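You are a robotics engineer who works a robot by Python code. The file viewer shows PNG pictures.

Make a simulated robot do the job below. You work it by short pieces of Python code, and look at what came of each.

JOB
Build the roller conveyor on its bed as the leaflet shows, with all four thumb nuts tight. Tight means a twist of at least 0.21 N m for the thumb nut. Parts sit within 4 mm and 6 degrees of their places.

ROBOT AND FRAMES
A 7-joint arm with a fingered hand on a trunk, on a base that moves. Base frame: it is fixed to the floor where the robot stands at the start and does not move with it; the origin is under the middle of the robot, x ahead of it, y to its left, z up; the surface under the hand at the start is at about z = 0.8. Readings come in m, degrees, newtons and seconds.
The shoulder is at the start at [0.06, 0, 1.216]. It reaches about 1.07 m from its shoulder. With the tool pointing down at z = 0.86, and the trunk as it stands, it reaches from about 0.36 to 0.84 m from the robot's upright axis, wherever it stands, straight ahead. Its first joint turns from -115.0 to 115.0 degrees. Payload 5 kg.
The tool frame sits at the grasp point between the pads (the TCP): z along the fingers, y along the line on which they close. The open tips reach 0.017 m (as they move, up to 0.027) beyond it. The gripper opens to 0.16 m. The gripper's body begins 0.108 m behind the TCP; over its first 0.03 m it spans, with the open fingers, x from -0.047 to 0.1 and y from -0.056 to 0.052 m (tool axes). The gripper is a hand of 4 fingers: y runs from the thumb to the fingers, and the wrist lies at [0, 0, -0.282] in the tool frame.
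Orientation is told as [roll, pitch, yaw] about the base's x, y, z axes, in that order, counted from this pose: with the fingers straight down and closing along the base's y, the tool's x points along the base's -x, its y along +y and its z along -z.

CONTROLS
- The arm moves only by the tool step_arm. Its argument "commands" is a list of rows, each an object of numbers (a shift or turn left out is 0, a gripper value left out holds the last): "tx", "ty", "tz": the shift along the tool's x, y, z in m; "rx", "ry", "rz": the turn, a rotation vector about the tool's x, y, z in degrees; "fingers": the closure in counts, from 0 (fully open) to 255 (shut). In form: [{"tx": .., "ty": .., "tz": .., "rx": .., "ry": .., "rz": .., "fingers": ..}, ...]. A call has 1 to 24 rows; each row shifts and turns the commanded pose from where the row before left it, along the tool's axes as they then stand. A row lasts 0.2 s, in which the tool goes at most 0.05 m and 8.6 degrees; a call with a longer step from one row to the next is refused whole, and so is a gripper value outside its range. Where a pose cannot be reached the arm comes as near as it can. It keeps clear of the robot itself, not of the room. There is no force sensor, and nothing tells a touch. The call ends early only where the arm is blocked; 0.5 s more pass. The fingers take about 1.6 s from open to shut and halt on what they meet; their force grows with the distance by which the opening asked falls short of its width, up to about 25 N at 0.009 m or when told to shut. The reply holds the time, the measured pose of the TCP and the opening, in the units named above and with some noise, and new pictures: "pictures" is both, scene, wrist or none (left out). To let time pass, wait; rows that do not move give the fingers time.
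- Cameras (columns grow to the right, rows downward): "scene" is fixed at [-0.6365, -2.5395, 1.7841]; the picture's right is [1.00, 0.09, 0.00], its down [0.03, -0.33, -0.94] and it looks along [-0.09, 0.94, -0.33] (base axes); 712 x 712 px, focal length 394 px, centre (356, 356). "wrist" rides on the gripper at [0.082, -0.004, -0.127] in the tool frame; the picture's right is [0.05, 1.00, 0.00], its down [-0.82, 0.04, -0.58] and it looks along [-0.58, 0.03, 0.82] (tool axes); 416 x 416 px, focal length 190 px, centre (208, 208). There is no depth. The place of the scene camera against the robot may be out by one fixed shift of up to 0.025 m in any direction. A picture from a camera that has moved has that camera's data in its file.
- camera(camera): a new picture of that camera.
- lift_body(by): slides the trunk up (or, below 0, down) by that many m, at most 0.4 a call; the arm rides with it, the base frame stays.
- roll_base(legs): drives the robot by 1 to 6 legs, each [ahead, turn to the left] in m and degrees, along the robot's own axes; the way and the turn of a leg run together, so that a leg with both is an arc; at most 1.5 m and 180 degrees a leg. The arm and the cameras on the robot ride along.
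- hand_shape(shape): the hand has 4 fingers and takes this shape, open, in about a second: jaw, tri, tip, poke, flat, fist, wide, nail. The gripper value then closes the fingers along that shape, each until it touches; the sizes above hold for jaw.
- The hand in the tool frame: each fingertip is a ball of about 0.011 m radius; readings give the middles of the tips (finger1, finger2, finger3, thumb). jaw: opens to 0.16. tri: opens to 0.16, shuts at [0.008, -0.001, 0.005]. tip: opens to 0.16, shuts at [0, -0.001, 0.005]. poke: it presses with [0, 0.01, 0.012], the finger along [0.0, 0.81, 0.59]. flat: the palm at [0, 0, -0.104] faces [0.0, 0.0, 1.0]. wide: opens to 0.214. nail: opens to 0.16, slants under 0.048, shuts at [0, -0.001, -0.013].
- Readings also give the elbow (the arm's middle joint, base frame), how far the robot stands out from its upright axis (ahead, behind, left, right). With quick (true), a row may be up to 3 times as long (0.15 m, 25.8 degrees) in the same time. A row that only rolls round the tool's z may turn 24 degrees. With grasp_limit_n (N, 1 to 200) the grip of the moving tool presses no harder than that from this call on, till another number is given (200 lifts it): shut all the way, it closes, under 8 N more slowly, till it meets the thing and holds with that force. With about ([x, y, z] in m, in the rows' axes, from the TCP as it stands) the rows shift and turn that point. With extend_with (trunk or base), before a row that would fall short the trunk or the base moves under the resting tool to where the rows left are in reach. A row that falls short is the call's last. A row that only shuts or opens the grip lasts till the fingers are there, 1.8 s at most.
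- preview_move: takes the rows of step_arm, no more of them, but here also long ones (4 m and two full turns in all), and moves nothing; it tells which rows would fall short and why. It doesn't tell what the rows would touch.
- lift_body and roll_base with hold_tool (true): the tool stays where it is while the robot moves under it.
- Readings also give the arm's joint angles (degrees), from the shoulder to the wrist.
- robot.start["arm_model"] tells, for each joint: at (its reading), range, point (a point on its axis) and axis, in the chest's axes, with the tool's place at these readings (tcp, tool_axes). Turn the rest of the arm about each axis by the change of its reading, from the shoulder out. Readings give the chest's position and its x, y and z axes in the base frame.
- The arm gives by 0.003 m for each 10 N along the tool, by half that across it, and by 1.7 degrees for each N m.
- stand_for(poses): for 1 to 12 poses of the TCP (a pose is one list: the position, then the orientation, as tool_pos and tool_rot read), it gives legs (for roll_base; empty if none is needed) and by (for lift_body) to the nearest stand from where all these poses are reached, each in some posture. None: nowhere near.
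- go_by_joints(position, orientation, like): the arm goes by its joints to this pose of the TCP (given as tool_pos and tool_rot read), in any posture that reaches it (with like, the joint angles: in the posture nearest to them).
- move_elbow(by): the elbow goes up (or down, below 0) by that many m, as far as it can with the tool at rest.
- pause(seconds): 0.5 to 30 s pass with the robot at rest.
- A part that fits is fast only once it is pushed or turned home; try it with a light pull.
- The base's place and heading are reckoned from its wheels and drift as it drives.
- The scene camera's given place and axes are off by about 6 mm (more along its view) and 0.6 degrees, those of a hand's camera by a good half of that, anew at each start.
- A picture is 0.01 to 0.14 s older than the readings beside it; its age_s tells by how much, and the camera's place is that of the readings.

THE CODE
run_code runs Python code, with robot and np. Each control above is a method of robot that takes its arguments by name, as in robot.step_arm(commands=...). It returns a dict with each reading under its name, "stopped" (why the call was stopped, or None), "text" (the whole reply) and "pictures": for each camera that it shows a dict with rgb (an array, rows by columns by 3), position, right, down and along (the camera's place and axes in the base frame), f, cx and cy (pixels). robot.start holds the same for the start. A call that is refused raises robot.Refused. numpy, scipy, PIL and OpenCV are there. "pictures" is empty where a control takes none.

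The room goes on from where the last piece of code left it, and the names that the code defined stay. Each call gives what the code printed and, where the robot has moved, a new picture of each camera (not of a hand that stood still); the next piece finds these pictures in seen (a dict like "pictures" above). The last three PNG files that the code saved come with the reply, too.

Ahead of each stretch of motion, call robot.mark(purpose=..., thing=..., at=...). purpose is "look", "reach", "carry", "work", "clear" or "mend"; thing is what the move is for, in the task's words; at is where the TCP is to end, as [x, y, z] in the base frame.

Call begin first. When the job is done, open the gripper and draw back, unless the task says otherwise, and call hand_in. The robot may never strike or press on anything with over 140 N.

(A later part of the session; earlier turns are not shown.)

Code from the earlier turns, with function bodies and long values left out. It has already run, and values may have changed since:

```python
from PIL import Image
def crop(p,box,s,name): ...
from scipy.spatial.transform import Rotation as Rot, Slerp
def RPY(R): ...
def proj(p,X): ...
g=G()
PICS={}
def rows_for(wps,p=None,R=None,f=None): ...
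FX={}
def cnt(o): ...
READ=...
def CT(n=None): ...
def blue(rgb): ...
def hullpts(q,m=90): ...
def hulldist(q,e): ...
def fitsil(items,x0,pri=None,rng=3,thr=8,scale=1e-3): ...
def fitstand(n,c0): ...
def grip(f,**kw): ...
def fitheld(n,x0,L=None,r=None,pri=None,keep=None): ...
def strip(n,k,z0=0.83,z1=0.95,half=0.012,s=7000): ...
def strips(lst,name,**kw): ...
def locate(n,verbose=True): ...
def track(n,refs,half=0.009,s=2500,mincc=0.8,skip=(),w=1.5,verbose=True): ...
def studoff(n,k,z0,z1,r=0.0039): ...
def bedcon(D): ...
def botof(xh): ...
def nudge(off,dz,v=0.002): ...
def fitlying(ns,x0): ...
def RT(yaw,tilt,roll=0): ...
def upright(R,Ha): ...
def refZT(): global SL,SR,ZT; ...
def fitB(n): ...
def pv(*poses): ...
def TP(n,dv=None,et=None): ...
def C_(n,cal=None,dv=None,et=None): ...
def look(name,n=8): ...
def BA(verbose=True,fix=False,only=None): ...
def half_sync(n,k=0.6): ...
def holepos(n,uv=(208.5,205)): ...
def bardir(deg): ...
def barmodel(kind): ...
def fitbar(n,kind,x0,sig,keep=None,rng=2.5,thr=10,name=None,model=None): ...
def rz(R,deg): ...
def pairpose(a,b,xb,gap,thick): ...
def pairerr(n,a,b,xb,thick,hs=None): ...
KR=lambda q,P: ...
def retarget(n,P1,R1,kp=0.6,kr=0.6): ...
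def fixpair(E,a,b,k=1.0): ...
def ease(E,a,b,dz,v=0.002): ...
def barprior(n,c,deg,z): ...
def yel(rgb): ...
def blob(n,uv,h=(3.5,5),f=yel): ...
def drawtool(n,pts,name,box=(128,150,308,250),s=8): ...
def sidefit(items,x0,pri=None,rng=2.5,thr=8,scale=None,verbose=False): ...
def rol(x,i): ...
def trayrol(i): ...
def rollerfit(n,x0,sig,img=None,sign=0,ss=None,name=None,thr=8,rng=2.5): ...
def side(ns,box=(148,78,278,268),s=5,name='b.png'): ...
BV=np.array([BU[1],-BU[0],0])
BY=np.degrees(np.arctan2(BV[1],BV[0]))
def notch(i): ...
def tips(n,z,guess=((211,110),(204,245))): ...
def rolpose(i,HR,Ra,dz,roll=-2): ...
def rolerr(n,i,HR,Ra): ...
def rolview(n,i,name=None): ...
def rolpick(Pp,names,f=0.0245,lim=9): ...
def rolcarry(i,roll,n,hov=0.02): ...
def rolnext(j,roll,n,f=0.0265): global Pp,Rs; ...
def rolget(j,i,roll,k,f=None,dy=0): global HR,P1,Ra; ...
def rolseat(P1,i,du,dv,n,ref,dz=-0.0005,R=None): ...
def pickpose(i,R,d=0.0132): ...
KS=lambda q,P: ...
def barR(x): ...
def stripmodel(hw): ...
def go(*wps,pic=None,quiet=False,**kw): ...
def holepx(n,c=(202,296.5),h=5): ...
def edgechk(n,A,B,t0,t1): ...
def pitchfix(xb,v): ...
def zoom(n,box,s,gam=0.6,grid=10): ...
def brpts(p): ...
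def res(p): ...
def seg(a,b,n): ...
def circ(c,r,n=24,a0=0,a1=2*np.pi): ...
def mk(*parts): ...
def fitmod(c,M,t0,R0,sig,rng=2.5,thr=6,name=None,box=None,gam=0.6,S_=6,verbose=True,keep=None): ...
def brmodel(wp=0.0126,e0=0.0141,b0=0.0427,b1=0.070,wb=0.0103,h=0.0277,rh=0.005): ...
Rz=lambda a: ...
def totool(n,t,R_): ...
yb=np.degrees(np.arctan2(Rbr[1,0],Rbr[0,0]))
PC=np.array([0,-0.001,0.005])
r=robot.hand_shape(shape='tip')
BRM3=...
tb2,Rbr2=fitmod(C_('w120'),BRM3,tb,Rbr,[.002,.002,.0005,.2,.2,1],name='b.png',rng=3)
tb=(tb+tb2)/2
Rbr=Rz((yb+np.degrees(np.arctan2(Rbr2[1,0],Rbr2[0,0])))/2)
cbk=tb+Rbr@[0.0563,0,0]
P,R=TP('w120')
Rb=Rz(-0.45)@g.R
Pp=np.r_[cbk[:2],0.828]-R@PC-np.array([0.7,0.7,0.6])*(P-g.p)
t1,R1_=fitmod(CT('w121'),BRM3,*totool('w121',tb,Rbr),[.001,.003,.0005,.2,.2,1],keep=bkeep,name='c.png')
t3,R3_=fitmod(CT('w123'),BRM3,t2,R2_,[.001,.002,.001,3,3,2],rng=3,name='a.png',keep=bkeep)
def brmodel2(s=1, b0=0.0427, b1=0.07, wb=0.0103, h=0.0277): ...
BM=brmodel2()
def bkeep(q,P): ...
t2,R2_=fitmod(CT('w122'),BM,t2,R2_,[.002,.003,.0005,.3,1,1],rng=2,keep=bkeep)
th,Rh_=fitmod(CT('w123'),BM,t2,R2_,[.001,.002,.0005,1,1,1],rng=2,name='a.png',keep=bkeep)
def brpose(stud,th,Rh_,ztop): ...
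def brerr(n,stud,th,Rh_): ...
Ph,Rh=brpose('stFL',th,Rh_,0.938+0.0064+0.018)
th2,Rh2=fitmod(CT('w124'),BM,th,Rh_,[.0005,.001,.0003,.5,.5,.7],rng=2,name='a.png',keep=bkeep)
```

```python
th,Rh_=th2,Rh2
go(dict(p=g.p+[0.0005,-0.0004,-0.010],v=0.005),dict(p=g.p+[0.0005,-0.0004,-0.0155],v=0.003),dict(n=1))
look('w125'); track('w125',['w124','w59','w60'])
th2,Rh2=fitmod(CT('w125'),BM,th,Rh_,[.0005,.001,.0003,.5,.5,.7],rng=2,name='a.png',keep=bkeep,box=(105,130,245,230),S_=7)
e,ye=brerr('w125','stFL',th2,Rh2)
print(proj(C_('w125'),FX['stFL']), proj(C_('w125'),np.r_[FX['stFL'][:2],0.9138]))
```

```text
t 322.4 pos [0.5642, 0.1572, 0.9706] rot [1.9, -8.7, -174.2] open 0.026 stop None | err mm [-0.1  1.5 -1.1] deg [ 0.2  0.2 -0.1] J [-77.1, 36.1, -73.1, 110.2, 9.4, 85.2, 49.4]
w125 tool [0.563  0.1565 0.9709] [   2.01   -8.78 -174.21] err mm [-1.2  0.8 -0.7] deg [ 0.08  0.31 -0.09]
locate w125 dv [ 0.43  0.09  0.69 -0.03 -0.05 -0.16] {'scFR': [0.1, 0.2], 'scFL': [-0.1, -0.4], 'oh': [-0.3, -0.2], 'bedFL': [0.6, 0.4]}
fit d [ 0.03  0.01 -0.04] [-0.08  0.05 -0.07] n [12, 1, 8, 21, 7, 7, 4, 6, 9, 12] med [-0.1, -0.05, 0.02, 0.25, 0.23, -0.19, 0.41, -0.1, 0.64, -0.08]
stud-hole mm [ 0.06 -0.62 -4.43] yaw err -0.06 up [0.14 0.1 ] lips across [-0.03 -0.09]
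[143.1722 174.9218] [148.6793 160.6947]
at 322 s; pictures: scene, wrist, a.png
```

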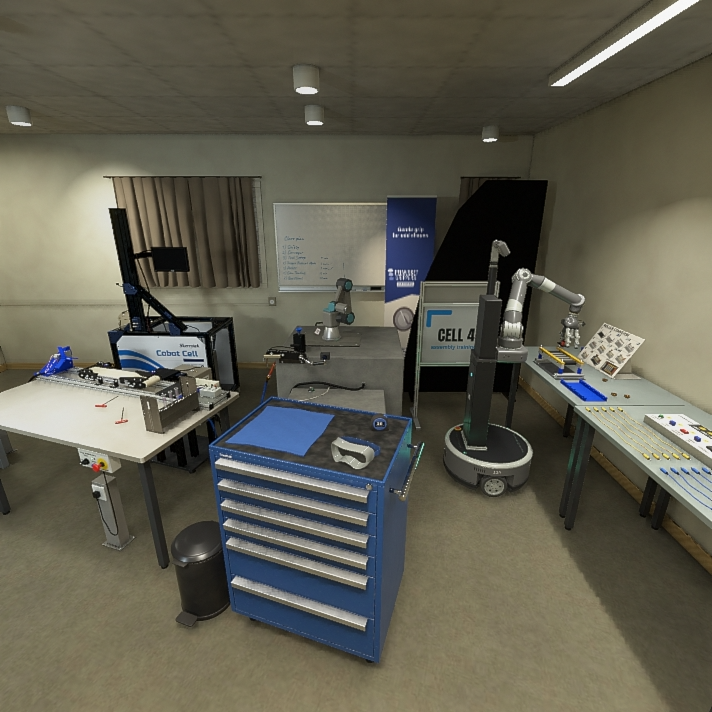

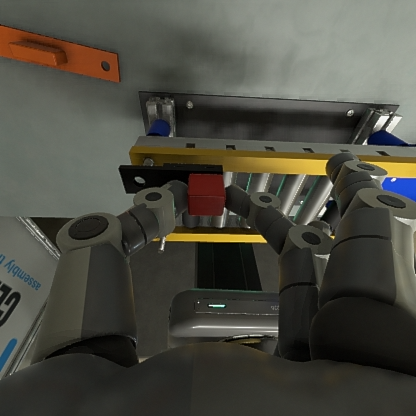

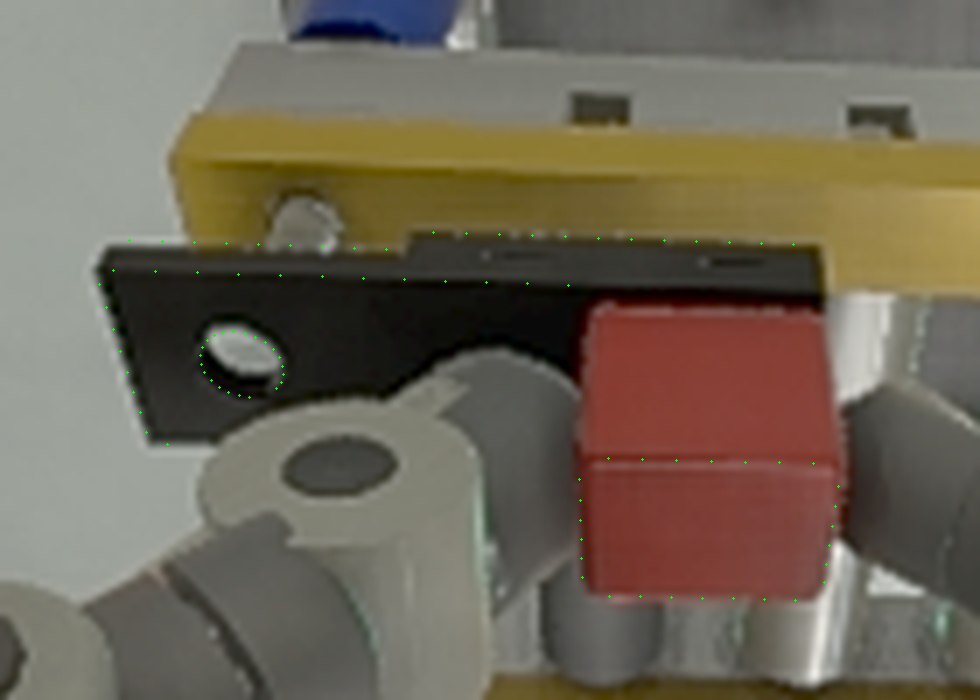

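```python
go(dict(p=g.p+[-0.0001,-0.0004,-0.003],v=0.003),dict(p=g.p+[-0.0001,-0.0004,-0.013],v=0.002),dict(n=1))
look('w126'); track('w126',['w125','w124','w59','w60'])
th2,Rh2=fitmod(CT('w126'),BM,th,Rh_,[.0005,.001,.0003,.5,.5,.7],rng=2,name='a.png',keep=lambda q,P:bkeep(q,P)&(np.hypot(P[:,0],P[:,1])>0.006),box=(105,130,245,230),S_=7)
e,ye=brerr('w126','stFL',th2,Rh2)
```

```text
t 324.1 pos [0.5644, 0.1573, 0.9576] rot [2.0, -8.8, -174.2] open 0.026 stop None | err mm [ 0.2  2.  -1.1] deg [ 0.1  0.3 -0.1] J [-76.4, 37.0, -72.1, 111.0, 11.1, 83.5, 49.2]
w126 tool [0.5637 0.1562 0.9573] [   2.02   -8.79 -174.22] err mm [-0.5  0.9 -1.4] deg [ 0.07  0.31 -0.09]
locate w126 dv [-0.5   0.2   1.3  -0.    0.02 -0.1 ] {'scFR': [0.0, 0.3], 'scFL': [-0.0, -0.3], 'oh': [-0.5, -0.1], 'bedFL': [0.3, 0.5]}
fit d [-0.18 -0.03 -0.09] [ 0.03  0.04 -0.19] n [12, 1, 8, 0, 7, 7, 4, 5, 6, 8] med [0.0, 0.09, -0.06, None, 0.03, 0.03, 0.6, -0.06, 0.6, -0.43]
stud-hole mm [ 0.65 -0.38  8.51] yaw err 0.09 up [ 0.24 -0.04] lips across [-0.59 -0.51]
at 324 s; pictures: scene, wrist, a.png
```

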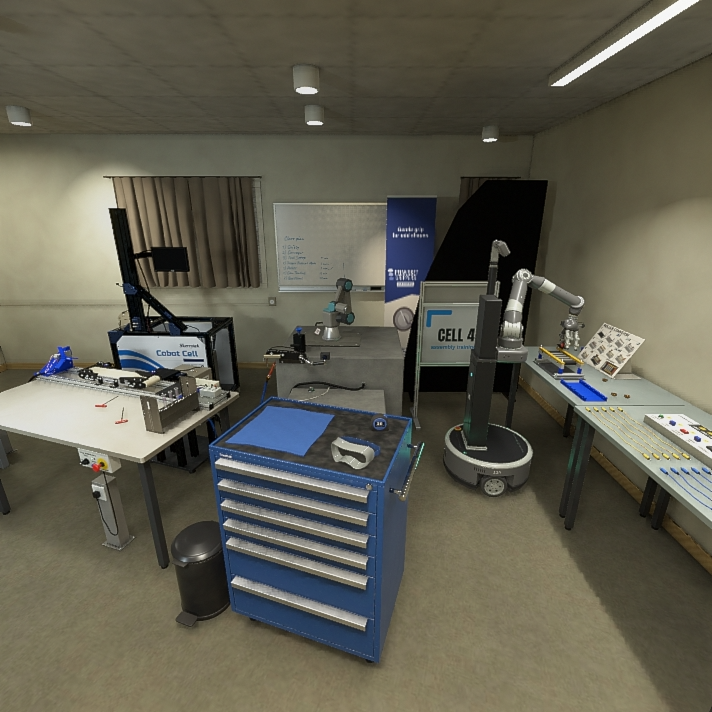

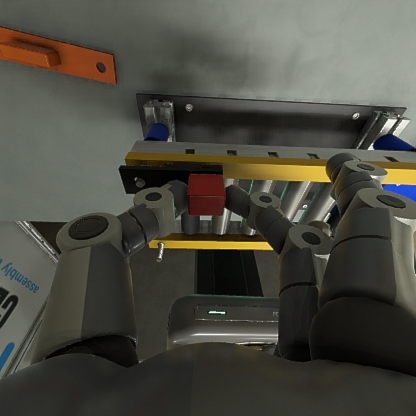

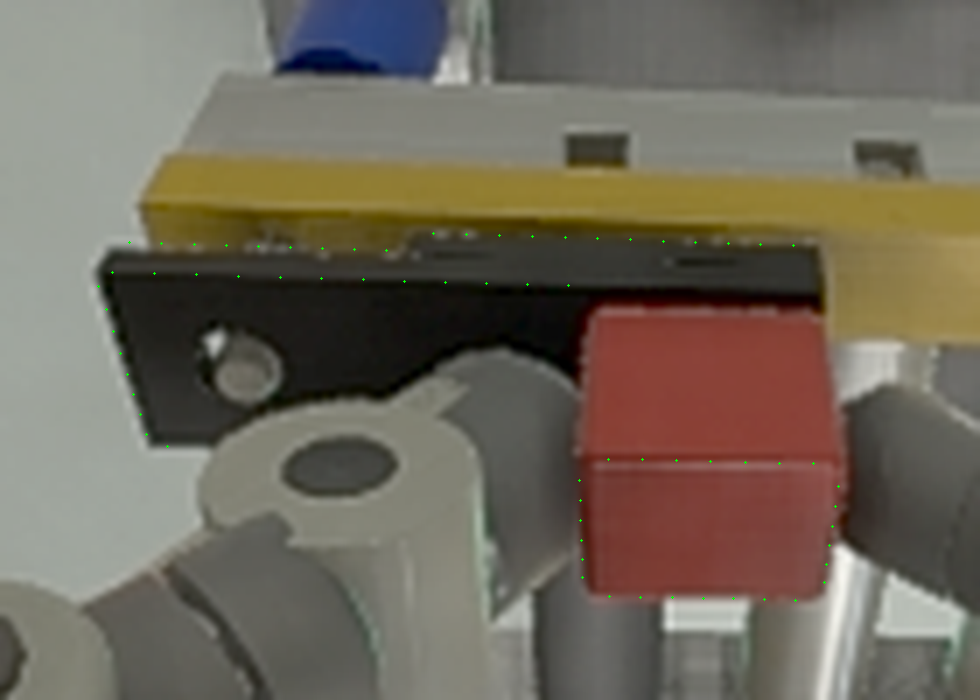

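```python
go(dict(p=g.p+[0.0002,-0.0005,-0.009],v=0.003),dict(p=g.p+[0.0002,-0.0005,-0.017],v=0.002),dict(n=1))
look('w127'); track('w127',['w126','w125','w59','w60'])
th2,Rh2=fitmod(CT('w127'),BM,th,Rh_,[.001,.001,.001,2,2,2],rng=2,name='a.png',keep=lambda q,P:bkeep(q,P)&(np.hypot(P[:,0],P[:,1])>0.006),box=(105,130,245,230),S_=7)
e,ye=brerr('w127','stFL',th2,Rh2)
```

```text
t 326.1 pos [0.5642, 0.1568, 0.9409] rot [2.0, -8.8, -174.2] open 0.0261 stop None | err mm [-0.2  2.  -0.8] deg [ 0.1  0.3 -0.1] J [-75.2, 38.4, -70.6, 111.8, 13.4, 81.5, 48.9]
w127 tool [0.5636 0.1561 0.941 ] [   2.01   -8.81 -174.16] err mm [-0.8  1.3 -0.6] deg [ 0.08  0.33 -0.04]
locate w127 dv [-0.18 -0.3   0.46 -0.02  0.   -0.21] {'scFR': [-0.0, 0.2], 'scFL': [0.1, -0.2], 'oh': [-0.8, -0.1], 'bedFL': [0.3, 0.4]}
fit d [-0.59  0.45 -0.83] [ 0.61 -0.67 -0.34] n [12, 1, 8, 0, 7, 7, 6, 5, 9, 12] med [-0.21, -0.01, -0.03, None, 0.02, 0.07, 0.16, -0.44, 0.6, -0.05]
stud-hole mm [ 0.7   0.59 24.82] yaw err 0.06 up [ 1.01 -0.54] lips across [-0.81 -0.76]
at 326 s; pictures: scene, wrist, a.png
```

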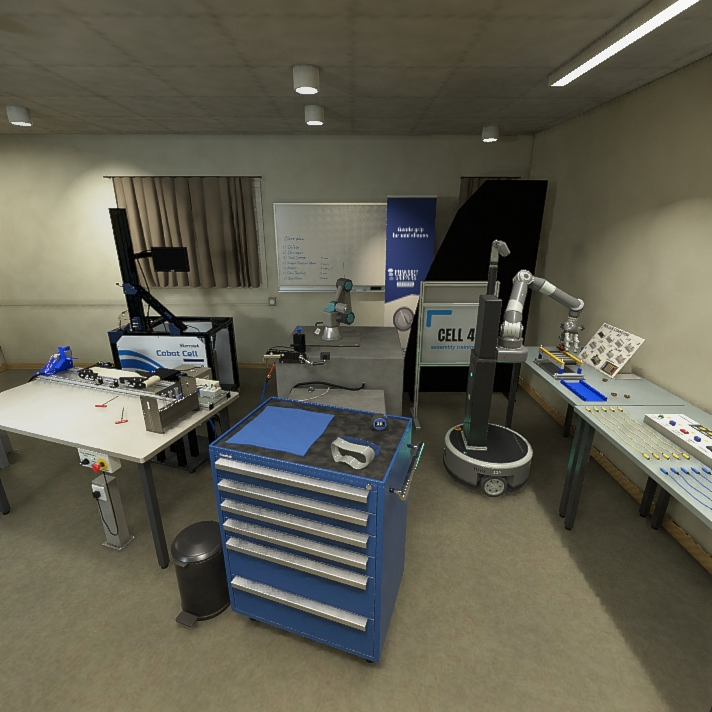

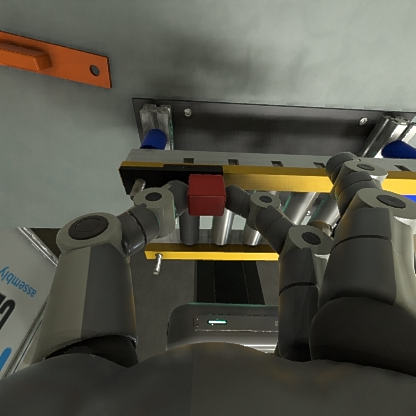

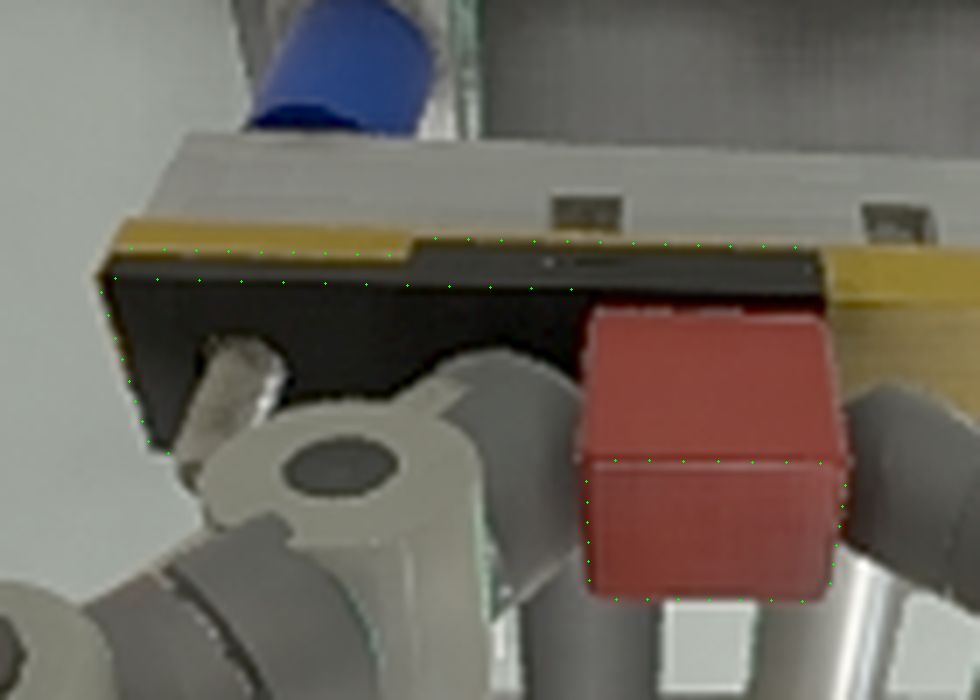

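```python
robot.mark(purpose='clear',thing='red reflector bracket',at=[g.p[0],g.p[1],0.99])
grip(cnt(0.035)); look('w128')
for n in PICS:
    if n[0] not in 'wL' or n not in READ: continue
    c=C_(n); X=np.array([0.86,0.46,0.82])
    if (X-c['position'])@c['along']<0.05: continue
    q=proj(c,X); dd=np.linalg.norm(X-c['position'])
    if q.min()>5 and q.max()<411 and q[1]<335: print(n,q.round(0),round(dd,3))
Image.fromarray(np.hstack([zoom('w28',(228,200,288,246),12),zoom('w29',(230,238,290,292),12)[:552]])).save('a.png')
crop(PICS['w128'],(105,130,245,230),7,'b.png')
```

```text
t 327.1 pos [0.5646, 0.1566, 0.9402] rot [2.0, -8.7, -174.3] open 0.0332 stop None | err mm [ 0.2  1.8 -1.5] deg [ 0.1  0.2 -0.2] J [-75.2, 38.4, -70.6, 111.8, 13.6, 81.3, 48.9]
[[0.0305, 0.0953, 0.0036], [-0.0003, 0.025, 0.0056], [-0.0297, 0.1015, 0.0029], [0.0002, -0.0291, 0.0031]]
w128 tool [0.5641 0.156  0.94  ] [   1.94   -8.7  -174.25] err mm [-0.3  1.2 -1.7] deg [ 0.16  0.23 -0.14]
w1 [304. 222.] 0.711
w0 [405. 246.] 0.964
w23 [245.  99.] 0.761
w24 [248.  86.] 0.749
w25 [248.  83.] 0.745
w26 [256.  47.] 0.719
w28 [260. 219.] 0.307
w29 [272. 268.] 0.23
w30 [273. 266.] 0.232
at 327 s; pictures: scene, wrist, a.png, b.png
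```

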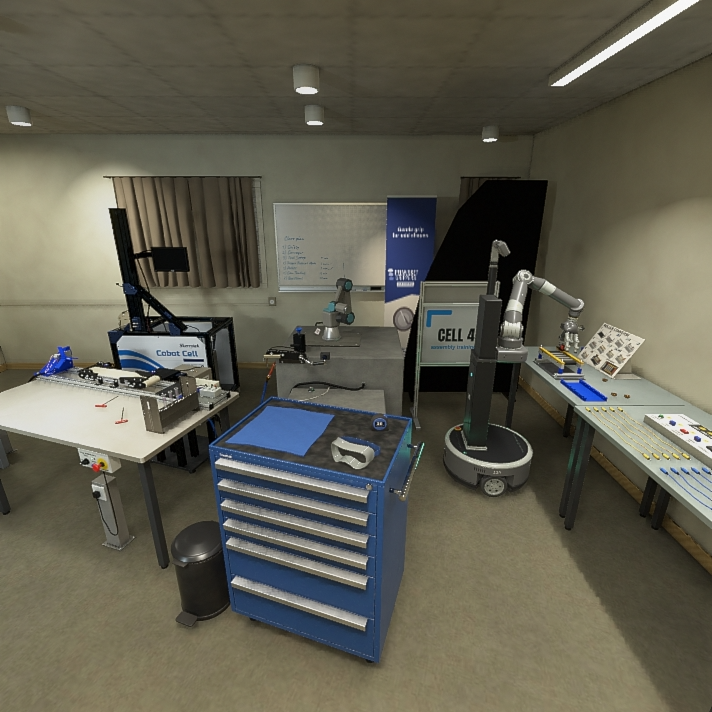

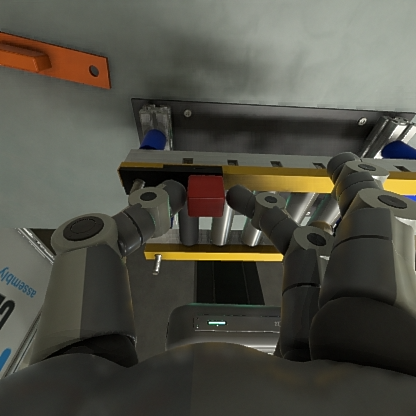

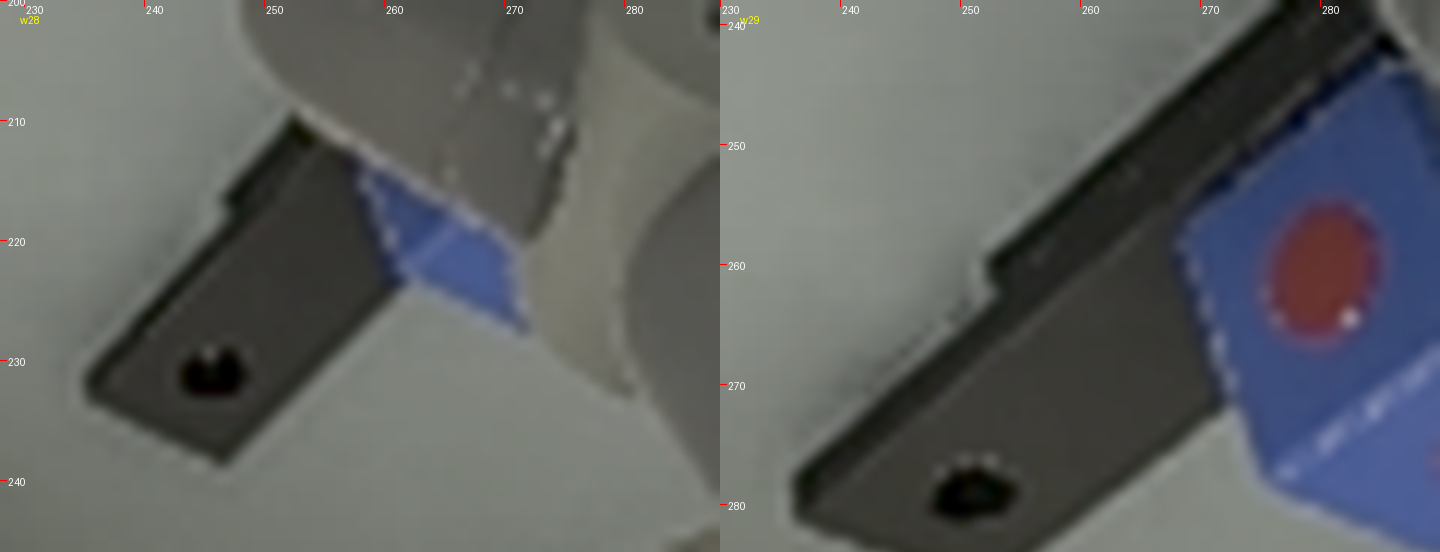

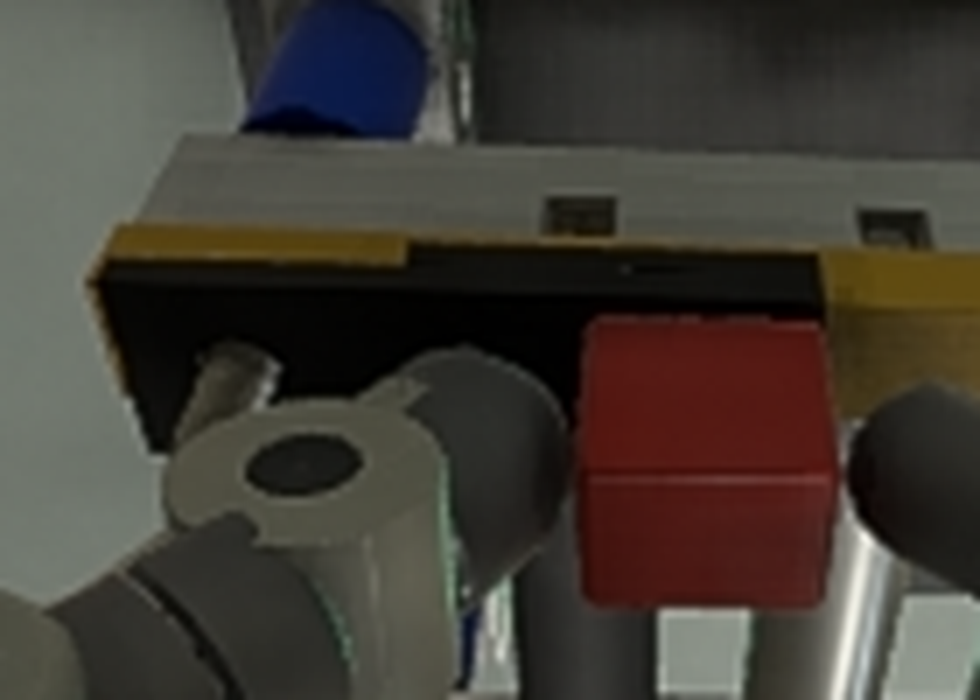

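```python
PM=mk(seg([-0.012,0.013,0],[0.03,0.013,0],12),seg([-0.012,-0.013,0],[0.02,-0.013,0],12),seg([-0.0141,-0.011,0],[-0.0141,0.011,0],8),circ([0,0,0],0.0049),seg([-0.012,0.013,-0.0056],[0.018,0.013,-0.0056],9),seg([0.023,0.013,-0.0105],[0.04,0.013,-0.0105],6))
for n in ('w28','w30','w29'):
    ts,Rs_=fitmod(C_(n),PM,np.r_[FX['sh'][:2],0.8101],Rz(122),[.003,.003,.0005,.2,.2,4],rng=2.5,name='a.png',S_=10); ys=np.degrees(np.arctan2(Rs_[1,0],Rs_[0,0])); print(n,ts,ys)
c=C_('w29')
for p in ([0.0427,0.0103,0],[0.0427,0.0103,0.0277],[0.070,0.0103,0]): print(p,proj(c,ts+Rs_@p).round(1))
cbk=ts+Rs_@[0.0563,0,0]; print(cbk)
Rb=RT(ys-90,-16,-2.5); Pp=np.r_[cbk[:2],0.828]-Rb@PC
W=Pp-Rb[:,2]*0.282; print(Pp,W,np.linalg.norm(W-np.array([0.152,0,1.09])))
def seq(y0,y1,t0,t1,pts):
    L=np.cumsum([p[1] for p in pts]); return [dict(p=p[0],R=RT(y0+(y1-y0)*min(1,l),t0+(t1-t0)*min(1,l),-2.5),w=8.5,**(p[2] if len(p)>2 else {})) for p,l in zip(pts,L)]
wps=[dict(p=g.p+[0,0,0.02],v=0.01),dict(p=g.p+[0,0.002,0.05],v=0.03)]+seq(-174.2,ys-90,-8.5,-16,[([0.568,0.23,1.01],0.2,dict(f=cnt(0.05))),([0.59,0.34,1.01],0.28),([0.66,0.44,0.99],0.28),([0.75,0.485,0.955],0.2),(Pp+[-0.02,0.005,0.07],0.04,dict(v=0.035))])+[dict(p=Pp+[0,0,0.04],v=0.013),dict(n=1)]
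rows,_,_,_=rows_for(wps); print(len(rows))
big=rows_for([dict(w,v=1,w=60) for w in wps]+[dict(p=Pp)])[0]; print(robot.preview_move(commands=big)['text'])
```

```text
fit d [-0.56  0.69 -0.14] [ 0.    0.03 -6.19] n [3, 12, 8, 21, 9, 6] med [0.02, -0.27, 0.11, -0.14, 0.4, 0.19]
w28 [0.8811 0.4276 0.81  ] 115.80887198419205
fit d [ 0.03  0.33 -0.24] [ 0.01  0.03 -5.49] n [11, 12, 8, 24, 9, 6] med [-0.3, -0.18, 0.21, -0.35, 0.39, 0.29]
w30 [0.8816 0.4272 0.8099] 116.50846525660022
fit d [-0.23  0.41 -0.27] [ 0.01  0.04 -5.4 ] n [11, 12, 8, 24, 9, 6] med [-0.22, -0.21, 0.15, -0.34, 0.39, 0.28]
w29 [0.8814 0.4273 0.8098] 116.60156034612581
[0.0427, 0.0103, 0] [268.  256.9]
[0.0427, 0.0103, 0.0277] [274.9 278.8]
[0.07, 0.0103, 0] [285.7 242.2]
[0.8562 0.4777 0.8099]
[0.8546 0.4777 0.8328] [0.7904 0.4324 1.1037] 0.7711431684359731
35
every row is in reach
fingertips at the last pose, as now bent (base frame): [[0.785, 0.555, 0.824], [0.843, 0.505, 0.827], [0.834, 0.584, 0.841], [0.867, 0.456, 0.827]]
at 327 s; pictures: scene, wrist, a.png
```

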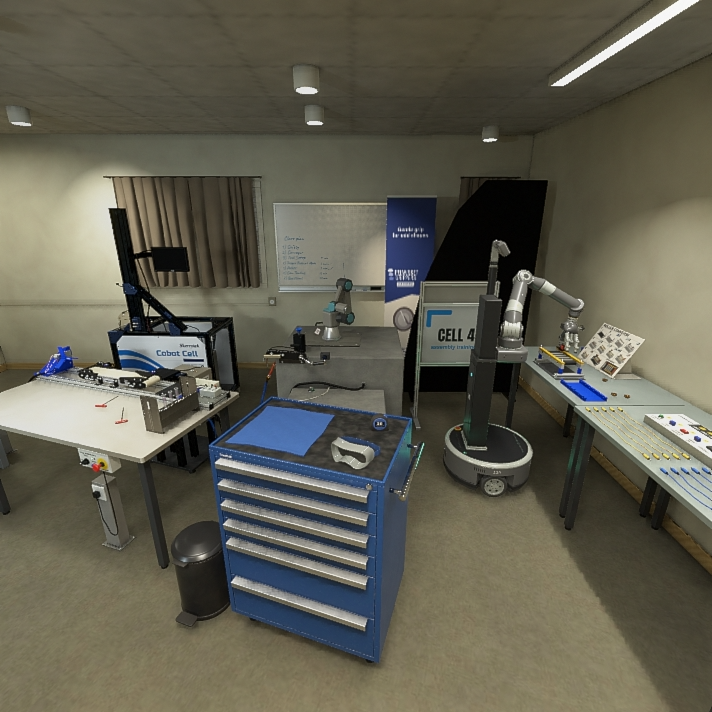

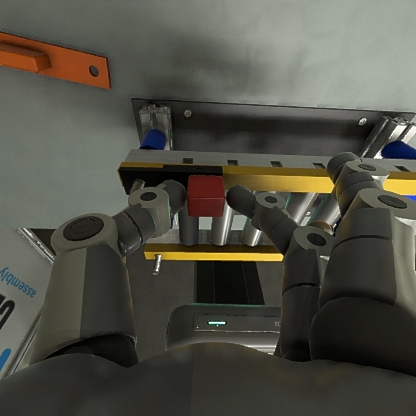

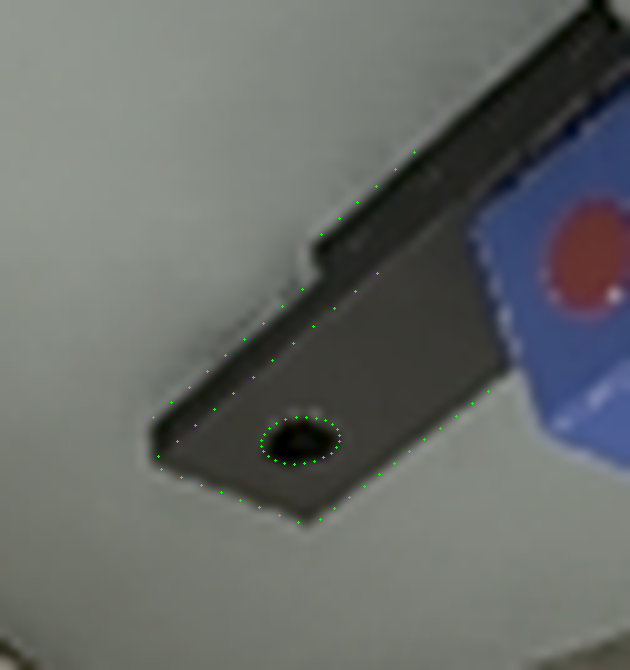

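```python
Rb=RT(ys-90,-17,-2.5); Pp=np.r_[cbk[:2],0.828]-Rb@PC
wps=[dict(p=g.p+[0,0,0.02],v=0.01),dict(p=g.p+[0,0.002,0.05],v=0.03)]+seq(-174.2,ys-90,-8.5,-17,[([0.568,0.23,1.01],0.2,dict(f=cnt(0.05))),([0.59,0.34,1.01],0.28),([0.66,0.44,0.99],0.28),([0.75,0.485,0.955],0.2),(Pp+[-0.02,0.005,0.07],0.04,dict(v=0.035))])+[dict(p=Pp+[0,0,0.04],v=0.013),dict(n=1)]
robot.mark(purpose='reach',thing='blue sensor bracket',at=Pp.tolist())
go(*wps)
look('w129'); crop(PICS['w129'],(0,0,416,416),3,'a.png')
ts2,Rs2=fitmod(C_('w129'),BM,ts,Rs_,[.003,.003,.0005,.2,.2,1.5],name='b.png',rng=3,keep=bkeep); print(ts2)
```

```text
t 334.9 pos [0.8516, 0.479, 0.8713] rot [2.8, -16.7, 26.1] open 0.0506 stop None | err mm [-2.9  1.3 -1.5] deg [0.  0.3 0.3] J [-36.9, 68.8, -8.8, 34.5, -9.8, 70.6, -104.6]
w129 tool [0.8508 0.4783 0.8714] [  2.72 -16.82  26.12] err mm [-3.7  0.6 -1.5] deg [0.02 0.19 0.31]
fit d [-1.29  0.76 -0.3 ] [ 0.03  0.02 -0.18] n [12, 16, 8, 21, 3, 7, 6, 6, 4, 12] med [-0.28, -0.09, 0.12, -0.13, 0.34, -0.02, 0.07, -0.55, 0.73, 0.16]
[0.8801 0.4281 0.8095]
at 335 s; pictures: scene, wrist, a.png, b.png
```

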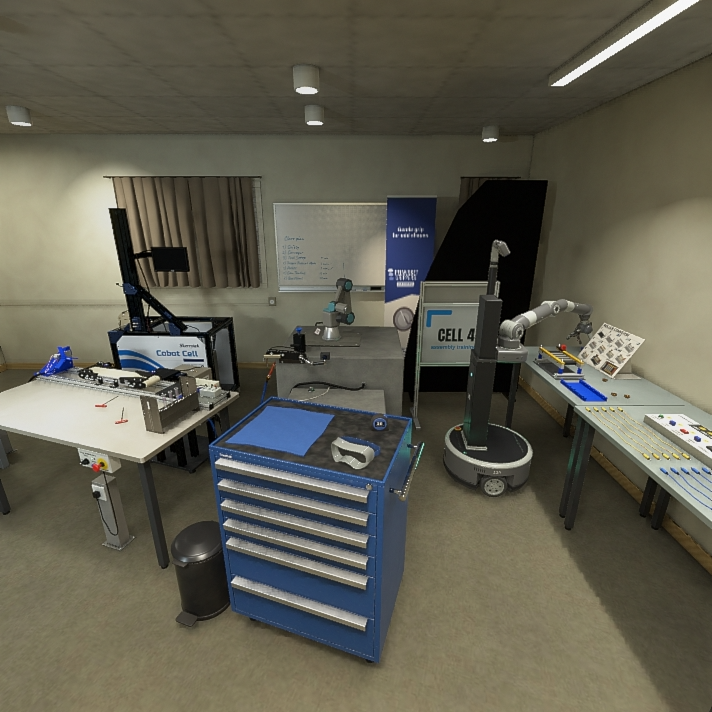

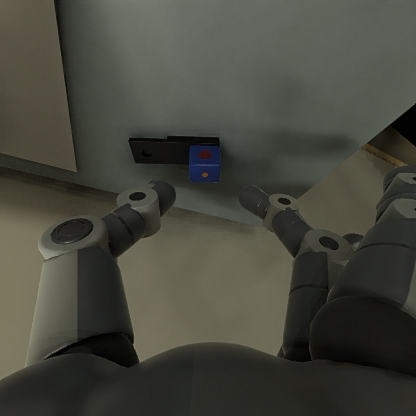

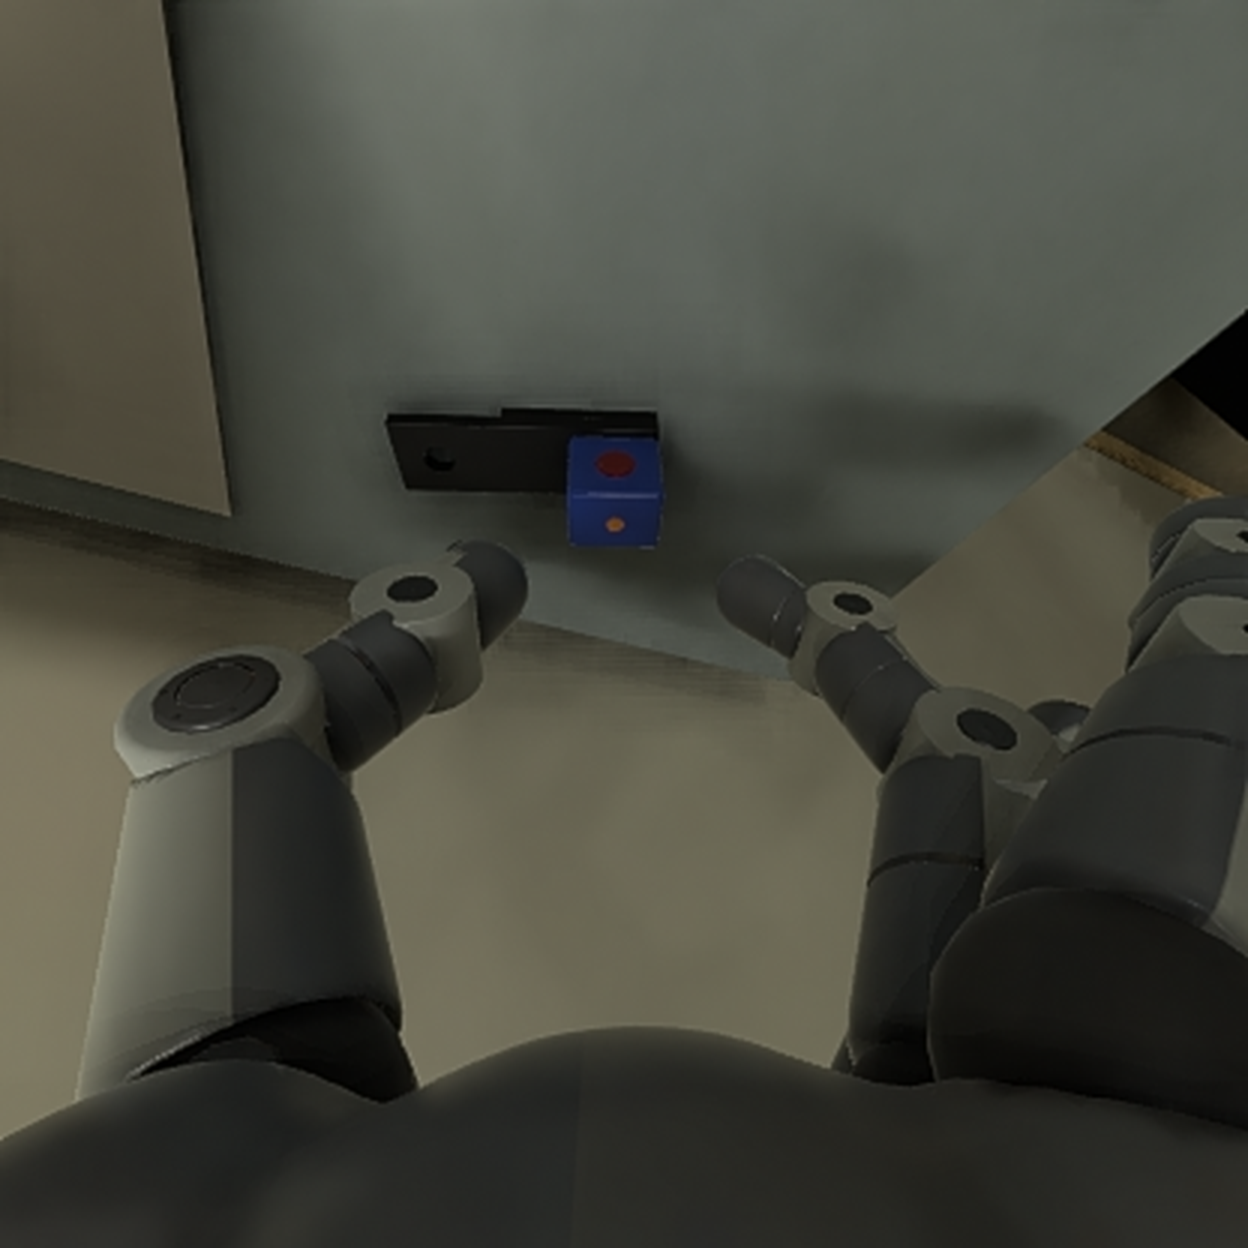

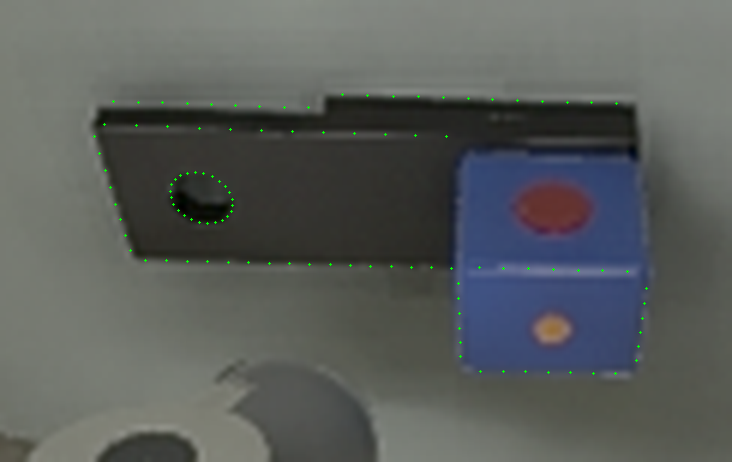

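```python
def brmodel2(s=1,b0=0.0430,b1=0.070,wb=0.0103,h=0.0277):
    return mk(seg([-0.012,s*0.013,0],[0.04,s*0.013,0],12),seg([-0.012,-s*0.013,0],[0.04,-s*0.013,0],16),seg([-0.0141,-0.011,0],[-0.0141,0.011,0],8),circ([0,0,0],0.0049),
      seg([b0+.003,wb,h],[b1-.003,wb,h],7),seg([b0+.003,-wb,h],[b1-.003,-wb,h],7),seg([b1,-wb+.003,h],[b1,wb-.003,h],6),seg([b0,-wb+.003,h],[b0,wb-.003,h],6),
      seg([-0.012,s*0.013,-0.0051],[0.018,s*0.013,-0.0051],9),seg([0.023,s*0.013,-0.0102],[0.067,s*0.013,-0.0102],12))
BM=brmodel2()
ts,Rs_=fitmod(C_('w129'),BM,ts2,Rs2,[.003,.003,.0005,.2,.2,1.5],rng=2,keep=bkeep); ys2=np.degrees(np.arctan2(Rs_[1,0],Rs_[0,0])); print(ts,ys2)
P,R=TP('w129'); cbk=ts+Rs_@[0.0565,0,0]
Pp=np.r_[cbk[:2],0.828]-R@PC-0.55*(P-g.p); print(Pp)
go(dict(p=Pp+[0,0,0.016],v=0.011),dict(p=Pp,v=0.0055),dict(n=1))
look('w130')
t1,R1_=fitmod(CT('w130'),BM,*totool('w130',ts,Rs_),[.002,.003,.0005,.2,.2,1],keep=bkeep,name='c.png'); print(t1,t1+R1_@[0.0565,0,0.018])
c=t1+R1_@[0.0565,0,0.018]
assert abs(c[1]+0.001)<0.0025 and abs(c[0])<0.0035
grip(255,grasp_limit_n=7); look('w131')
t2,R2_=fitmod(CT('w131'),BM,t1,R1_,[.002,.003,.0005,.3,1,2],rng=3,keep=bkeep)
robot.mark(purpose='carry',thing='blue sensor bracket',at=[0.441,0.145,0.943])
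go(dict(n=1),dict(p=g.p+[0,0,0.006],v=0.003),dict(p=g.p+[0,0,0.02],v=0.007),grasp_limit_n=16)
look('w132'); print(g.last['fingertips'])
th,Rh_=fitmod(CT('w132'),BM,t2,R2_,[.001,.002,.0005,2,2,2],rng=3,name='a.png',keep=bkeep); print(th,(TP('w132')[1]@Rh_)[:,2])
side(['w130','w131','w132'],(110,140,260,240),4)
```

```text
fit d [ 0.06  0.05 -0.12] [ 0.02 -0.01  0.18] n [12, 16, 8, 20, 4, 7, 6, 3, 9, 12] med [-0.26, -0.08, 0.07, -0.1, -0.46, 0.13, 0.05, -0.76, 0.18, 0.08]
[0.8802 0.4281 0.8094] 116.60676320613928
[0.8552 0.4783 0.8336]
t 336.7 pos [0.8528, 0.4826, 0.8326] rot [2.8, -16.7, 26.1] open 0.0508 stop None | err mm [-2.4  4.3 -1. ] deg [0.  0.3 0.3] J [-36.8, 71.8, -8.1, 34.4, -9.2, 67.1, -103.2]
w130 tool [0.852  0.4809 0.8321] [  2.76 -16.75  26.07] err mm [-3.3  2.5 -1.5] deg [0.03 0.27 0.28]
fit d [-0.34 -0.44  0.02] [-0.09 -0.    0.02] n [11, 1, 8, 23, 4, 7, 6, 6, 9, 12] med [-0.26, -0.36, 0.31, -0.09, 0.1, 0.18, -0.07, -0.11, -0.07, -0.04]
[ 0.0042 -0.0612  0.0195] [-0.0006 -0.004   0.0047]
Traceback (most recent call last):
  File "code149", line 13, in <module>
    assert abs(c[1]+0.001)<0.0025 and abs(c[0])<0.0035
           ^^^^^^^^^^^^^^^^^^^^^^^^^^^^^^^^^^^^^^^^^^^
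AssertionError
at 337 s; pictures: scene, wrist, c.png
```

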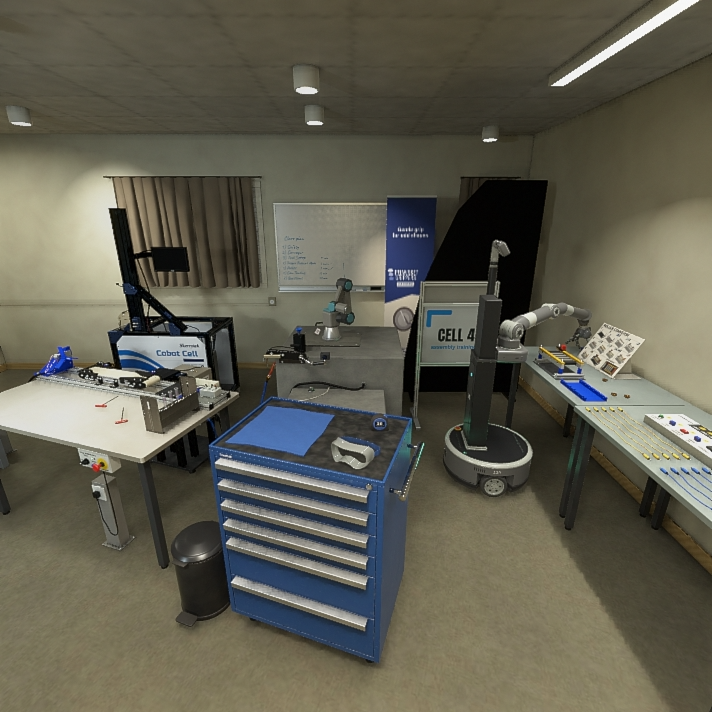

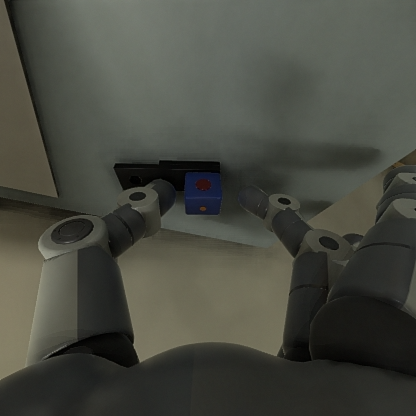

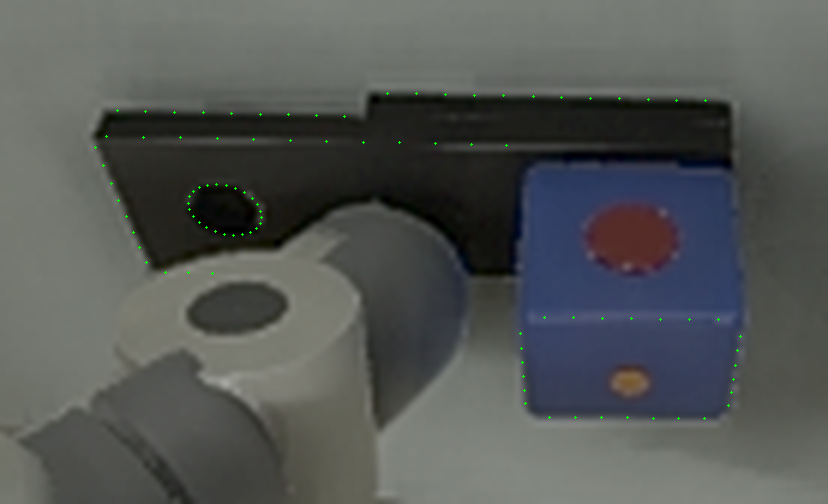

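```python
go(dict(p=g.p-g.R[:,1]*0.0024))
grip(255,grasp_limit_n=7); look('w131')
t2,R2_=fitmod(CT('w131'),BM,t1+[0,0.0025,0],R1_,[.002,.003,.0007,.3,1,2],rng=3,keep=bkeep); print(t2,totool('w131',ts,Rs_)[0])
robot.mark(purpose='carry',thing='blue sensor bracket',at=[0.441,0.145,0.943])
go(dict(n=1),dict(p=g.p+[0,0,0.006],v=0.003),dict(p=g.p+[0,0,0.02],v=0.007),grasp_limit_n=16)
look('w132'); print(g.last['fingertips'])
th,Rh_=fitmod(CT('w132'),BM,t2,R2_,[.001,.002,.0005,2,2,2],rng=3,name='a.png',keep=bkeep); print(th,(TP('w132')[1]@Rh_)[:,2])
side(['w130','w131','w132'],(110,140,260,240),4)
```

```text
t 337.3 pos [0.8527, 0.4801, 0.8318] rot [2.7, -16.8, 26.1] open 0.0488 stop None | err mm [-3.6  3.9 -1.7] deg [-0.   0.2  0.3] J [-36.7, 71.7, -8.1, 34.6, -9.2, 67.0, -103.3]
t 338.8 pos [0.8526, 0.4803, 0.8315] rot [2.6, -16.9, 26.1] open 0.0258 stop None | err mm [-3.7  4.1 -2. ] deg [-0.   0.1  0.3] J [-36.7, 71.7, -8.1, 34.6, -9.2, 67.0, -103.3]
[[0.0303, 0.1241, -0.0141], [-0.0003, 0.0247, 0.0061], [-0.0296, 0.1208, -0.0104], [-0.0005, -0.0227, 0.004]]
w131 tool [0.8523 0.4795 0.8312] [  2.69 -16.91  26.02] err mm [-4.1  3.3 -2.3] deg [0.04 0.1  0.21]
fit d [-0.09  3.87  0.36] [-0.19 -1.01 -0.09] n [12, 1, 8, 21, 7, 7, 4, 6, 9, 12] med [0.0, -0.23, 0.28, 0.09, -0.3, 0.23, 0.04, -0.21, -0.04, -0.02]
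[ 0.0041 -0.0549  0.0199] [ 0.0039 -0.0594  0.0188]
t 340.3 pos [0.8542, 0.4791, 0.851] rot [2.8, -16.8, 25.9] open 0.0258 stop None | err mm [-2.1  2.9 -2.5] deg [0.1 0.2 0.1] J [-36.6, 70.2, -8.2, 34.6, -9.7, 68.8, -104.0]
w132 tool [0.854  0.4774 0.8511] [  2.77 -16.82  26.  ] err mm [-2.3  1.2 -2.4] deg [0.06 0.21 0.21]
[[0.0297, 0.0952, 0.0032], [0.0006, 0.0226, 0.0067], [-0.0299, 0.0991, 0.0024], [-0.0009, -0.023, 0.0037]]
fit d [ 0.1  -1.04 -0.17] [-0.81  1.3   0.01] n [11, 1, 8, 21, 7, 7, 4, 6, 9, 12] med [-0.17, 0.13, -0.02, 0.25, 0.33, -0.23, 0.18, -0.1, -0.05, -0.07]
[ 0.0042 -0.0559  0.0197] [ 0.0122 -0.0158  0.9998]
at 340 s; pictures: scene, wrist, a.png, b.png
```

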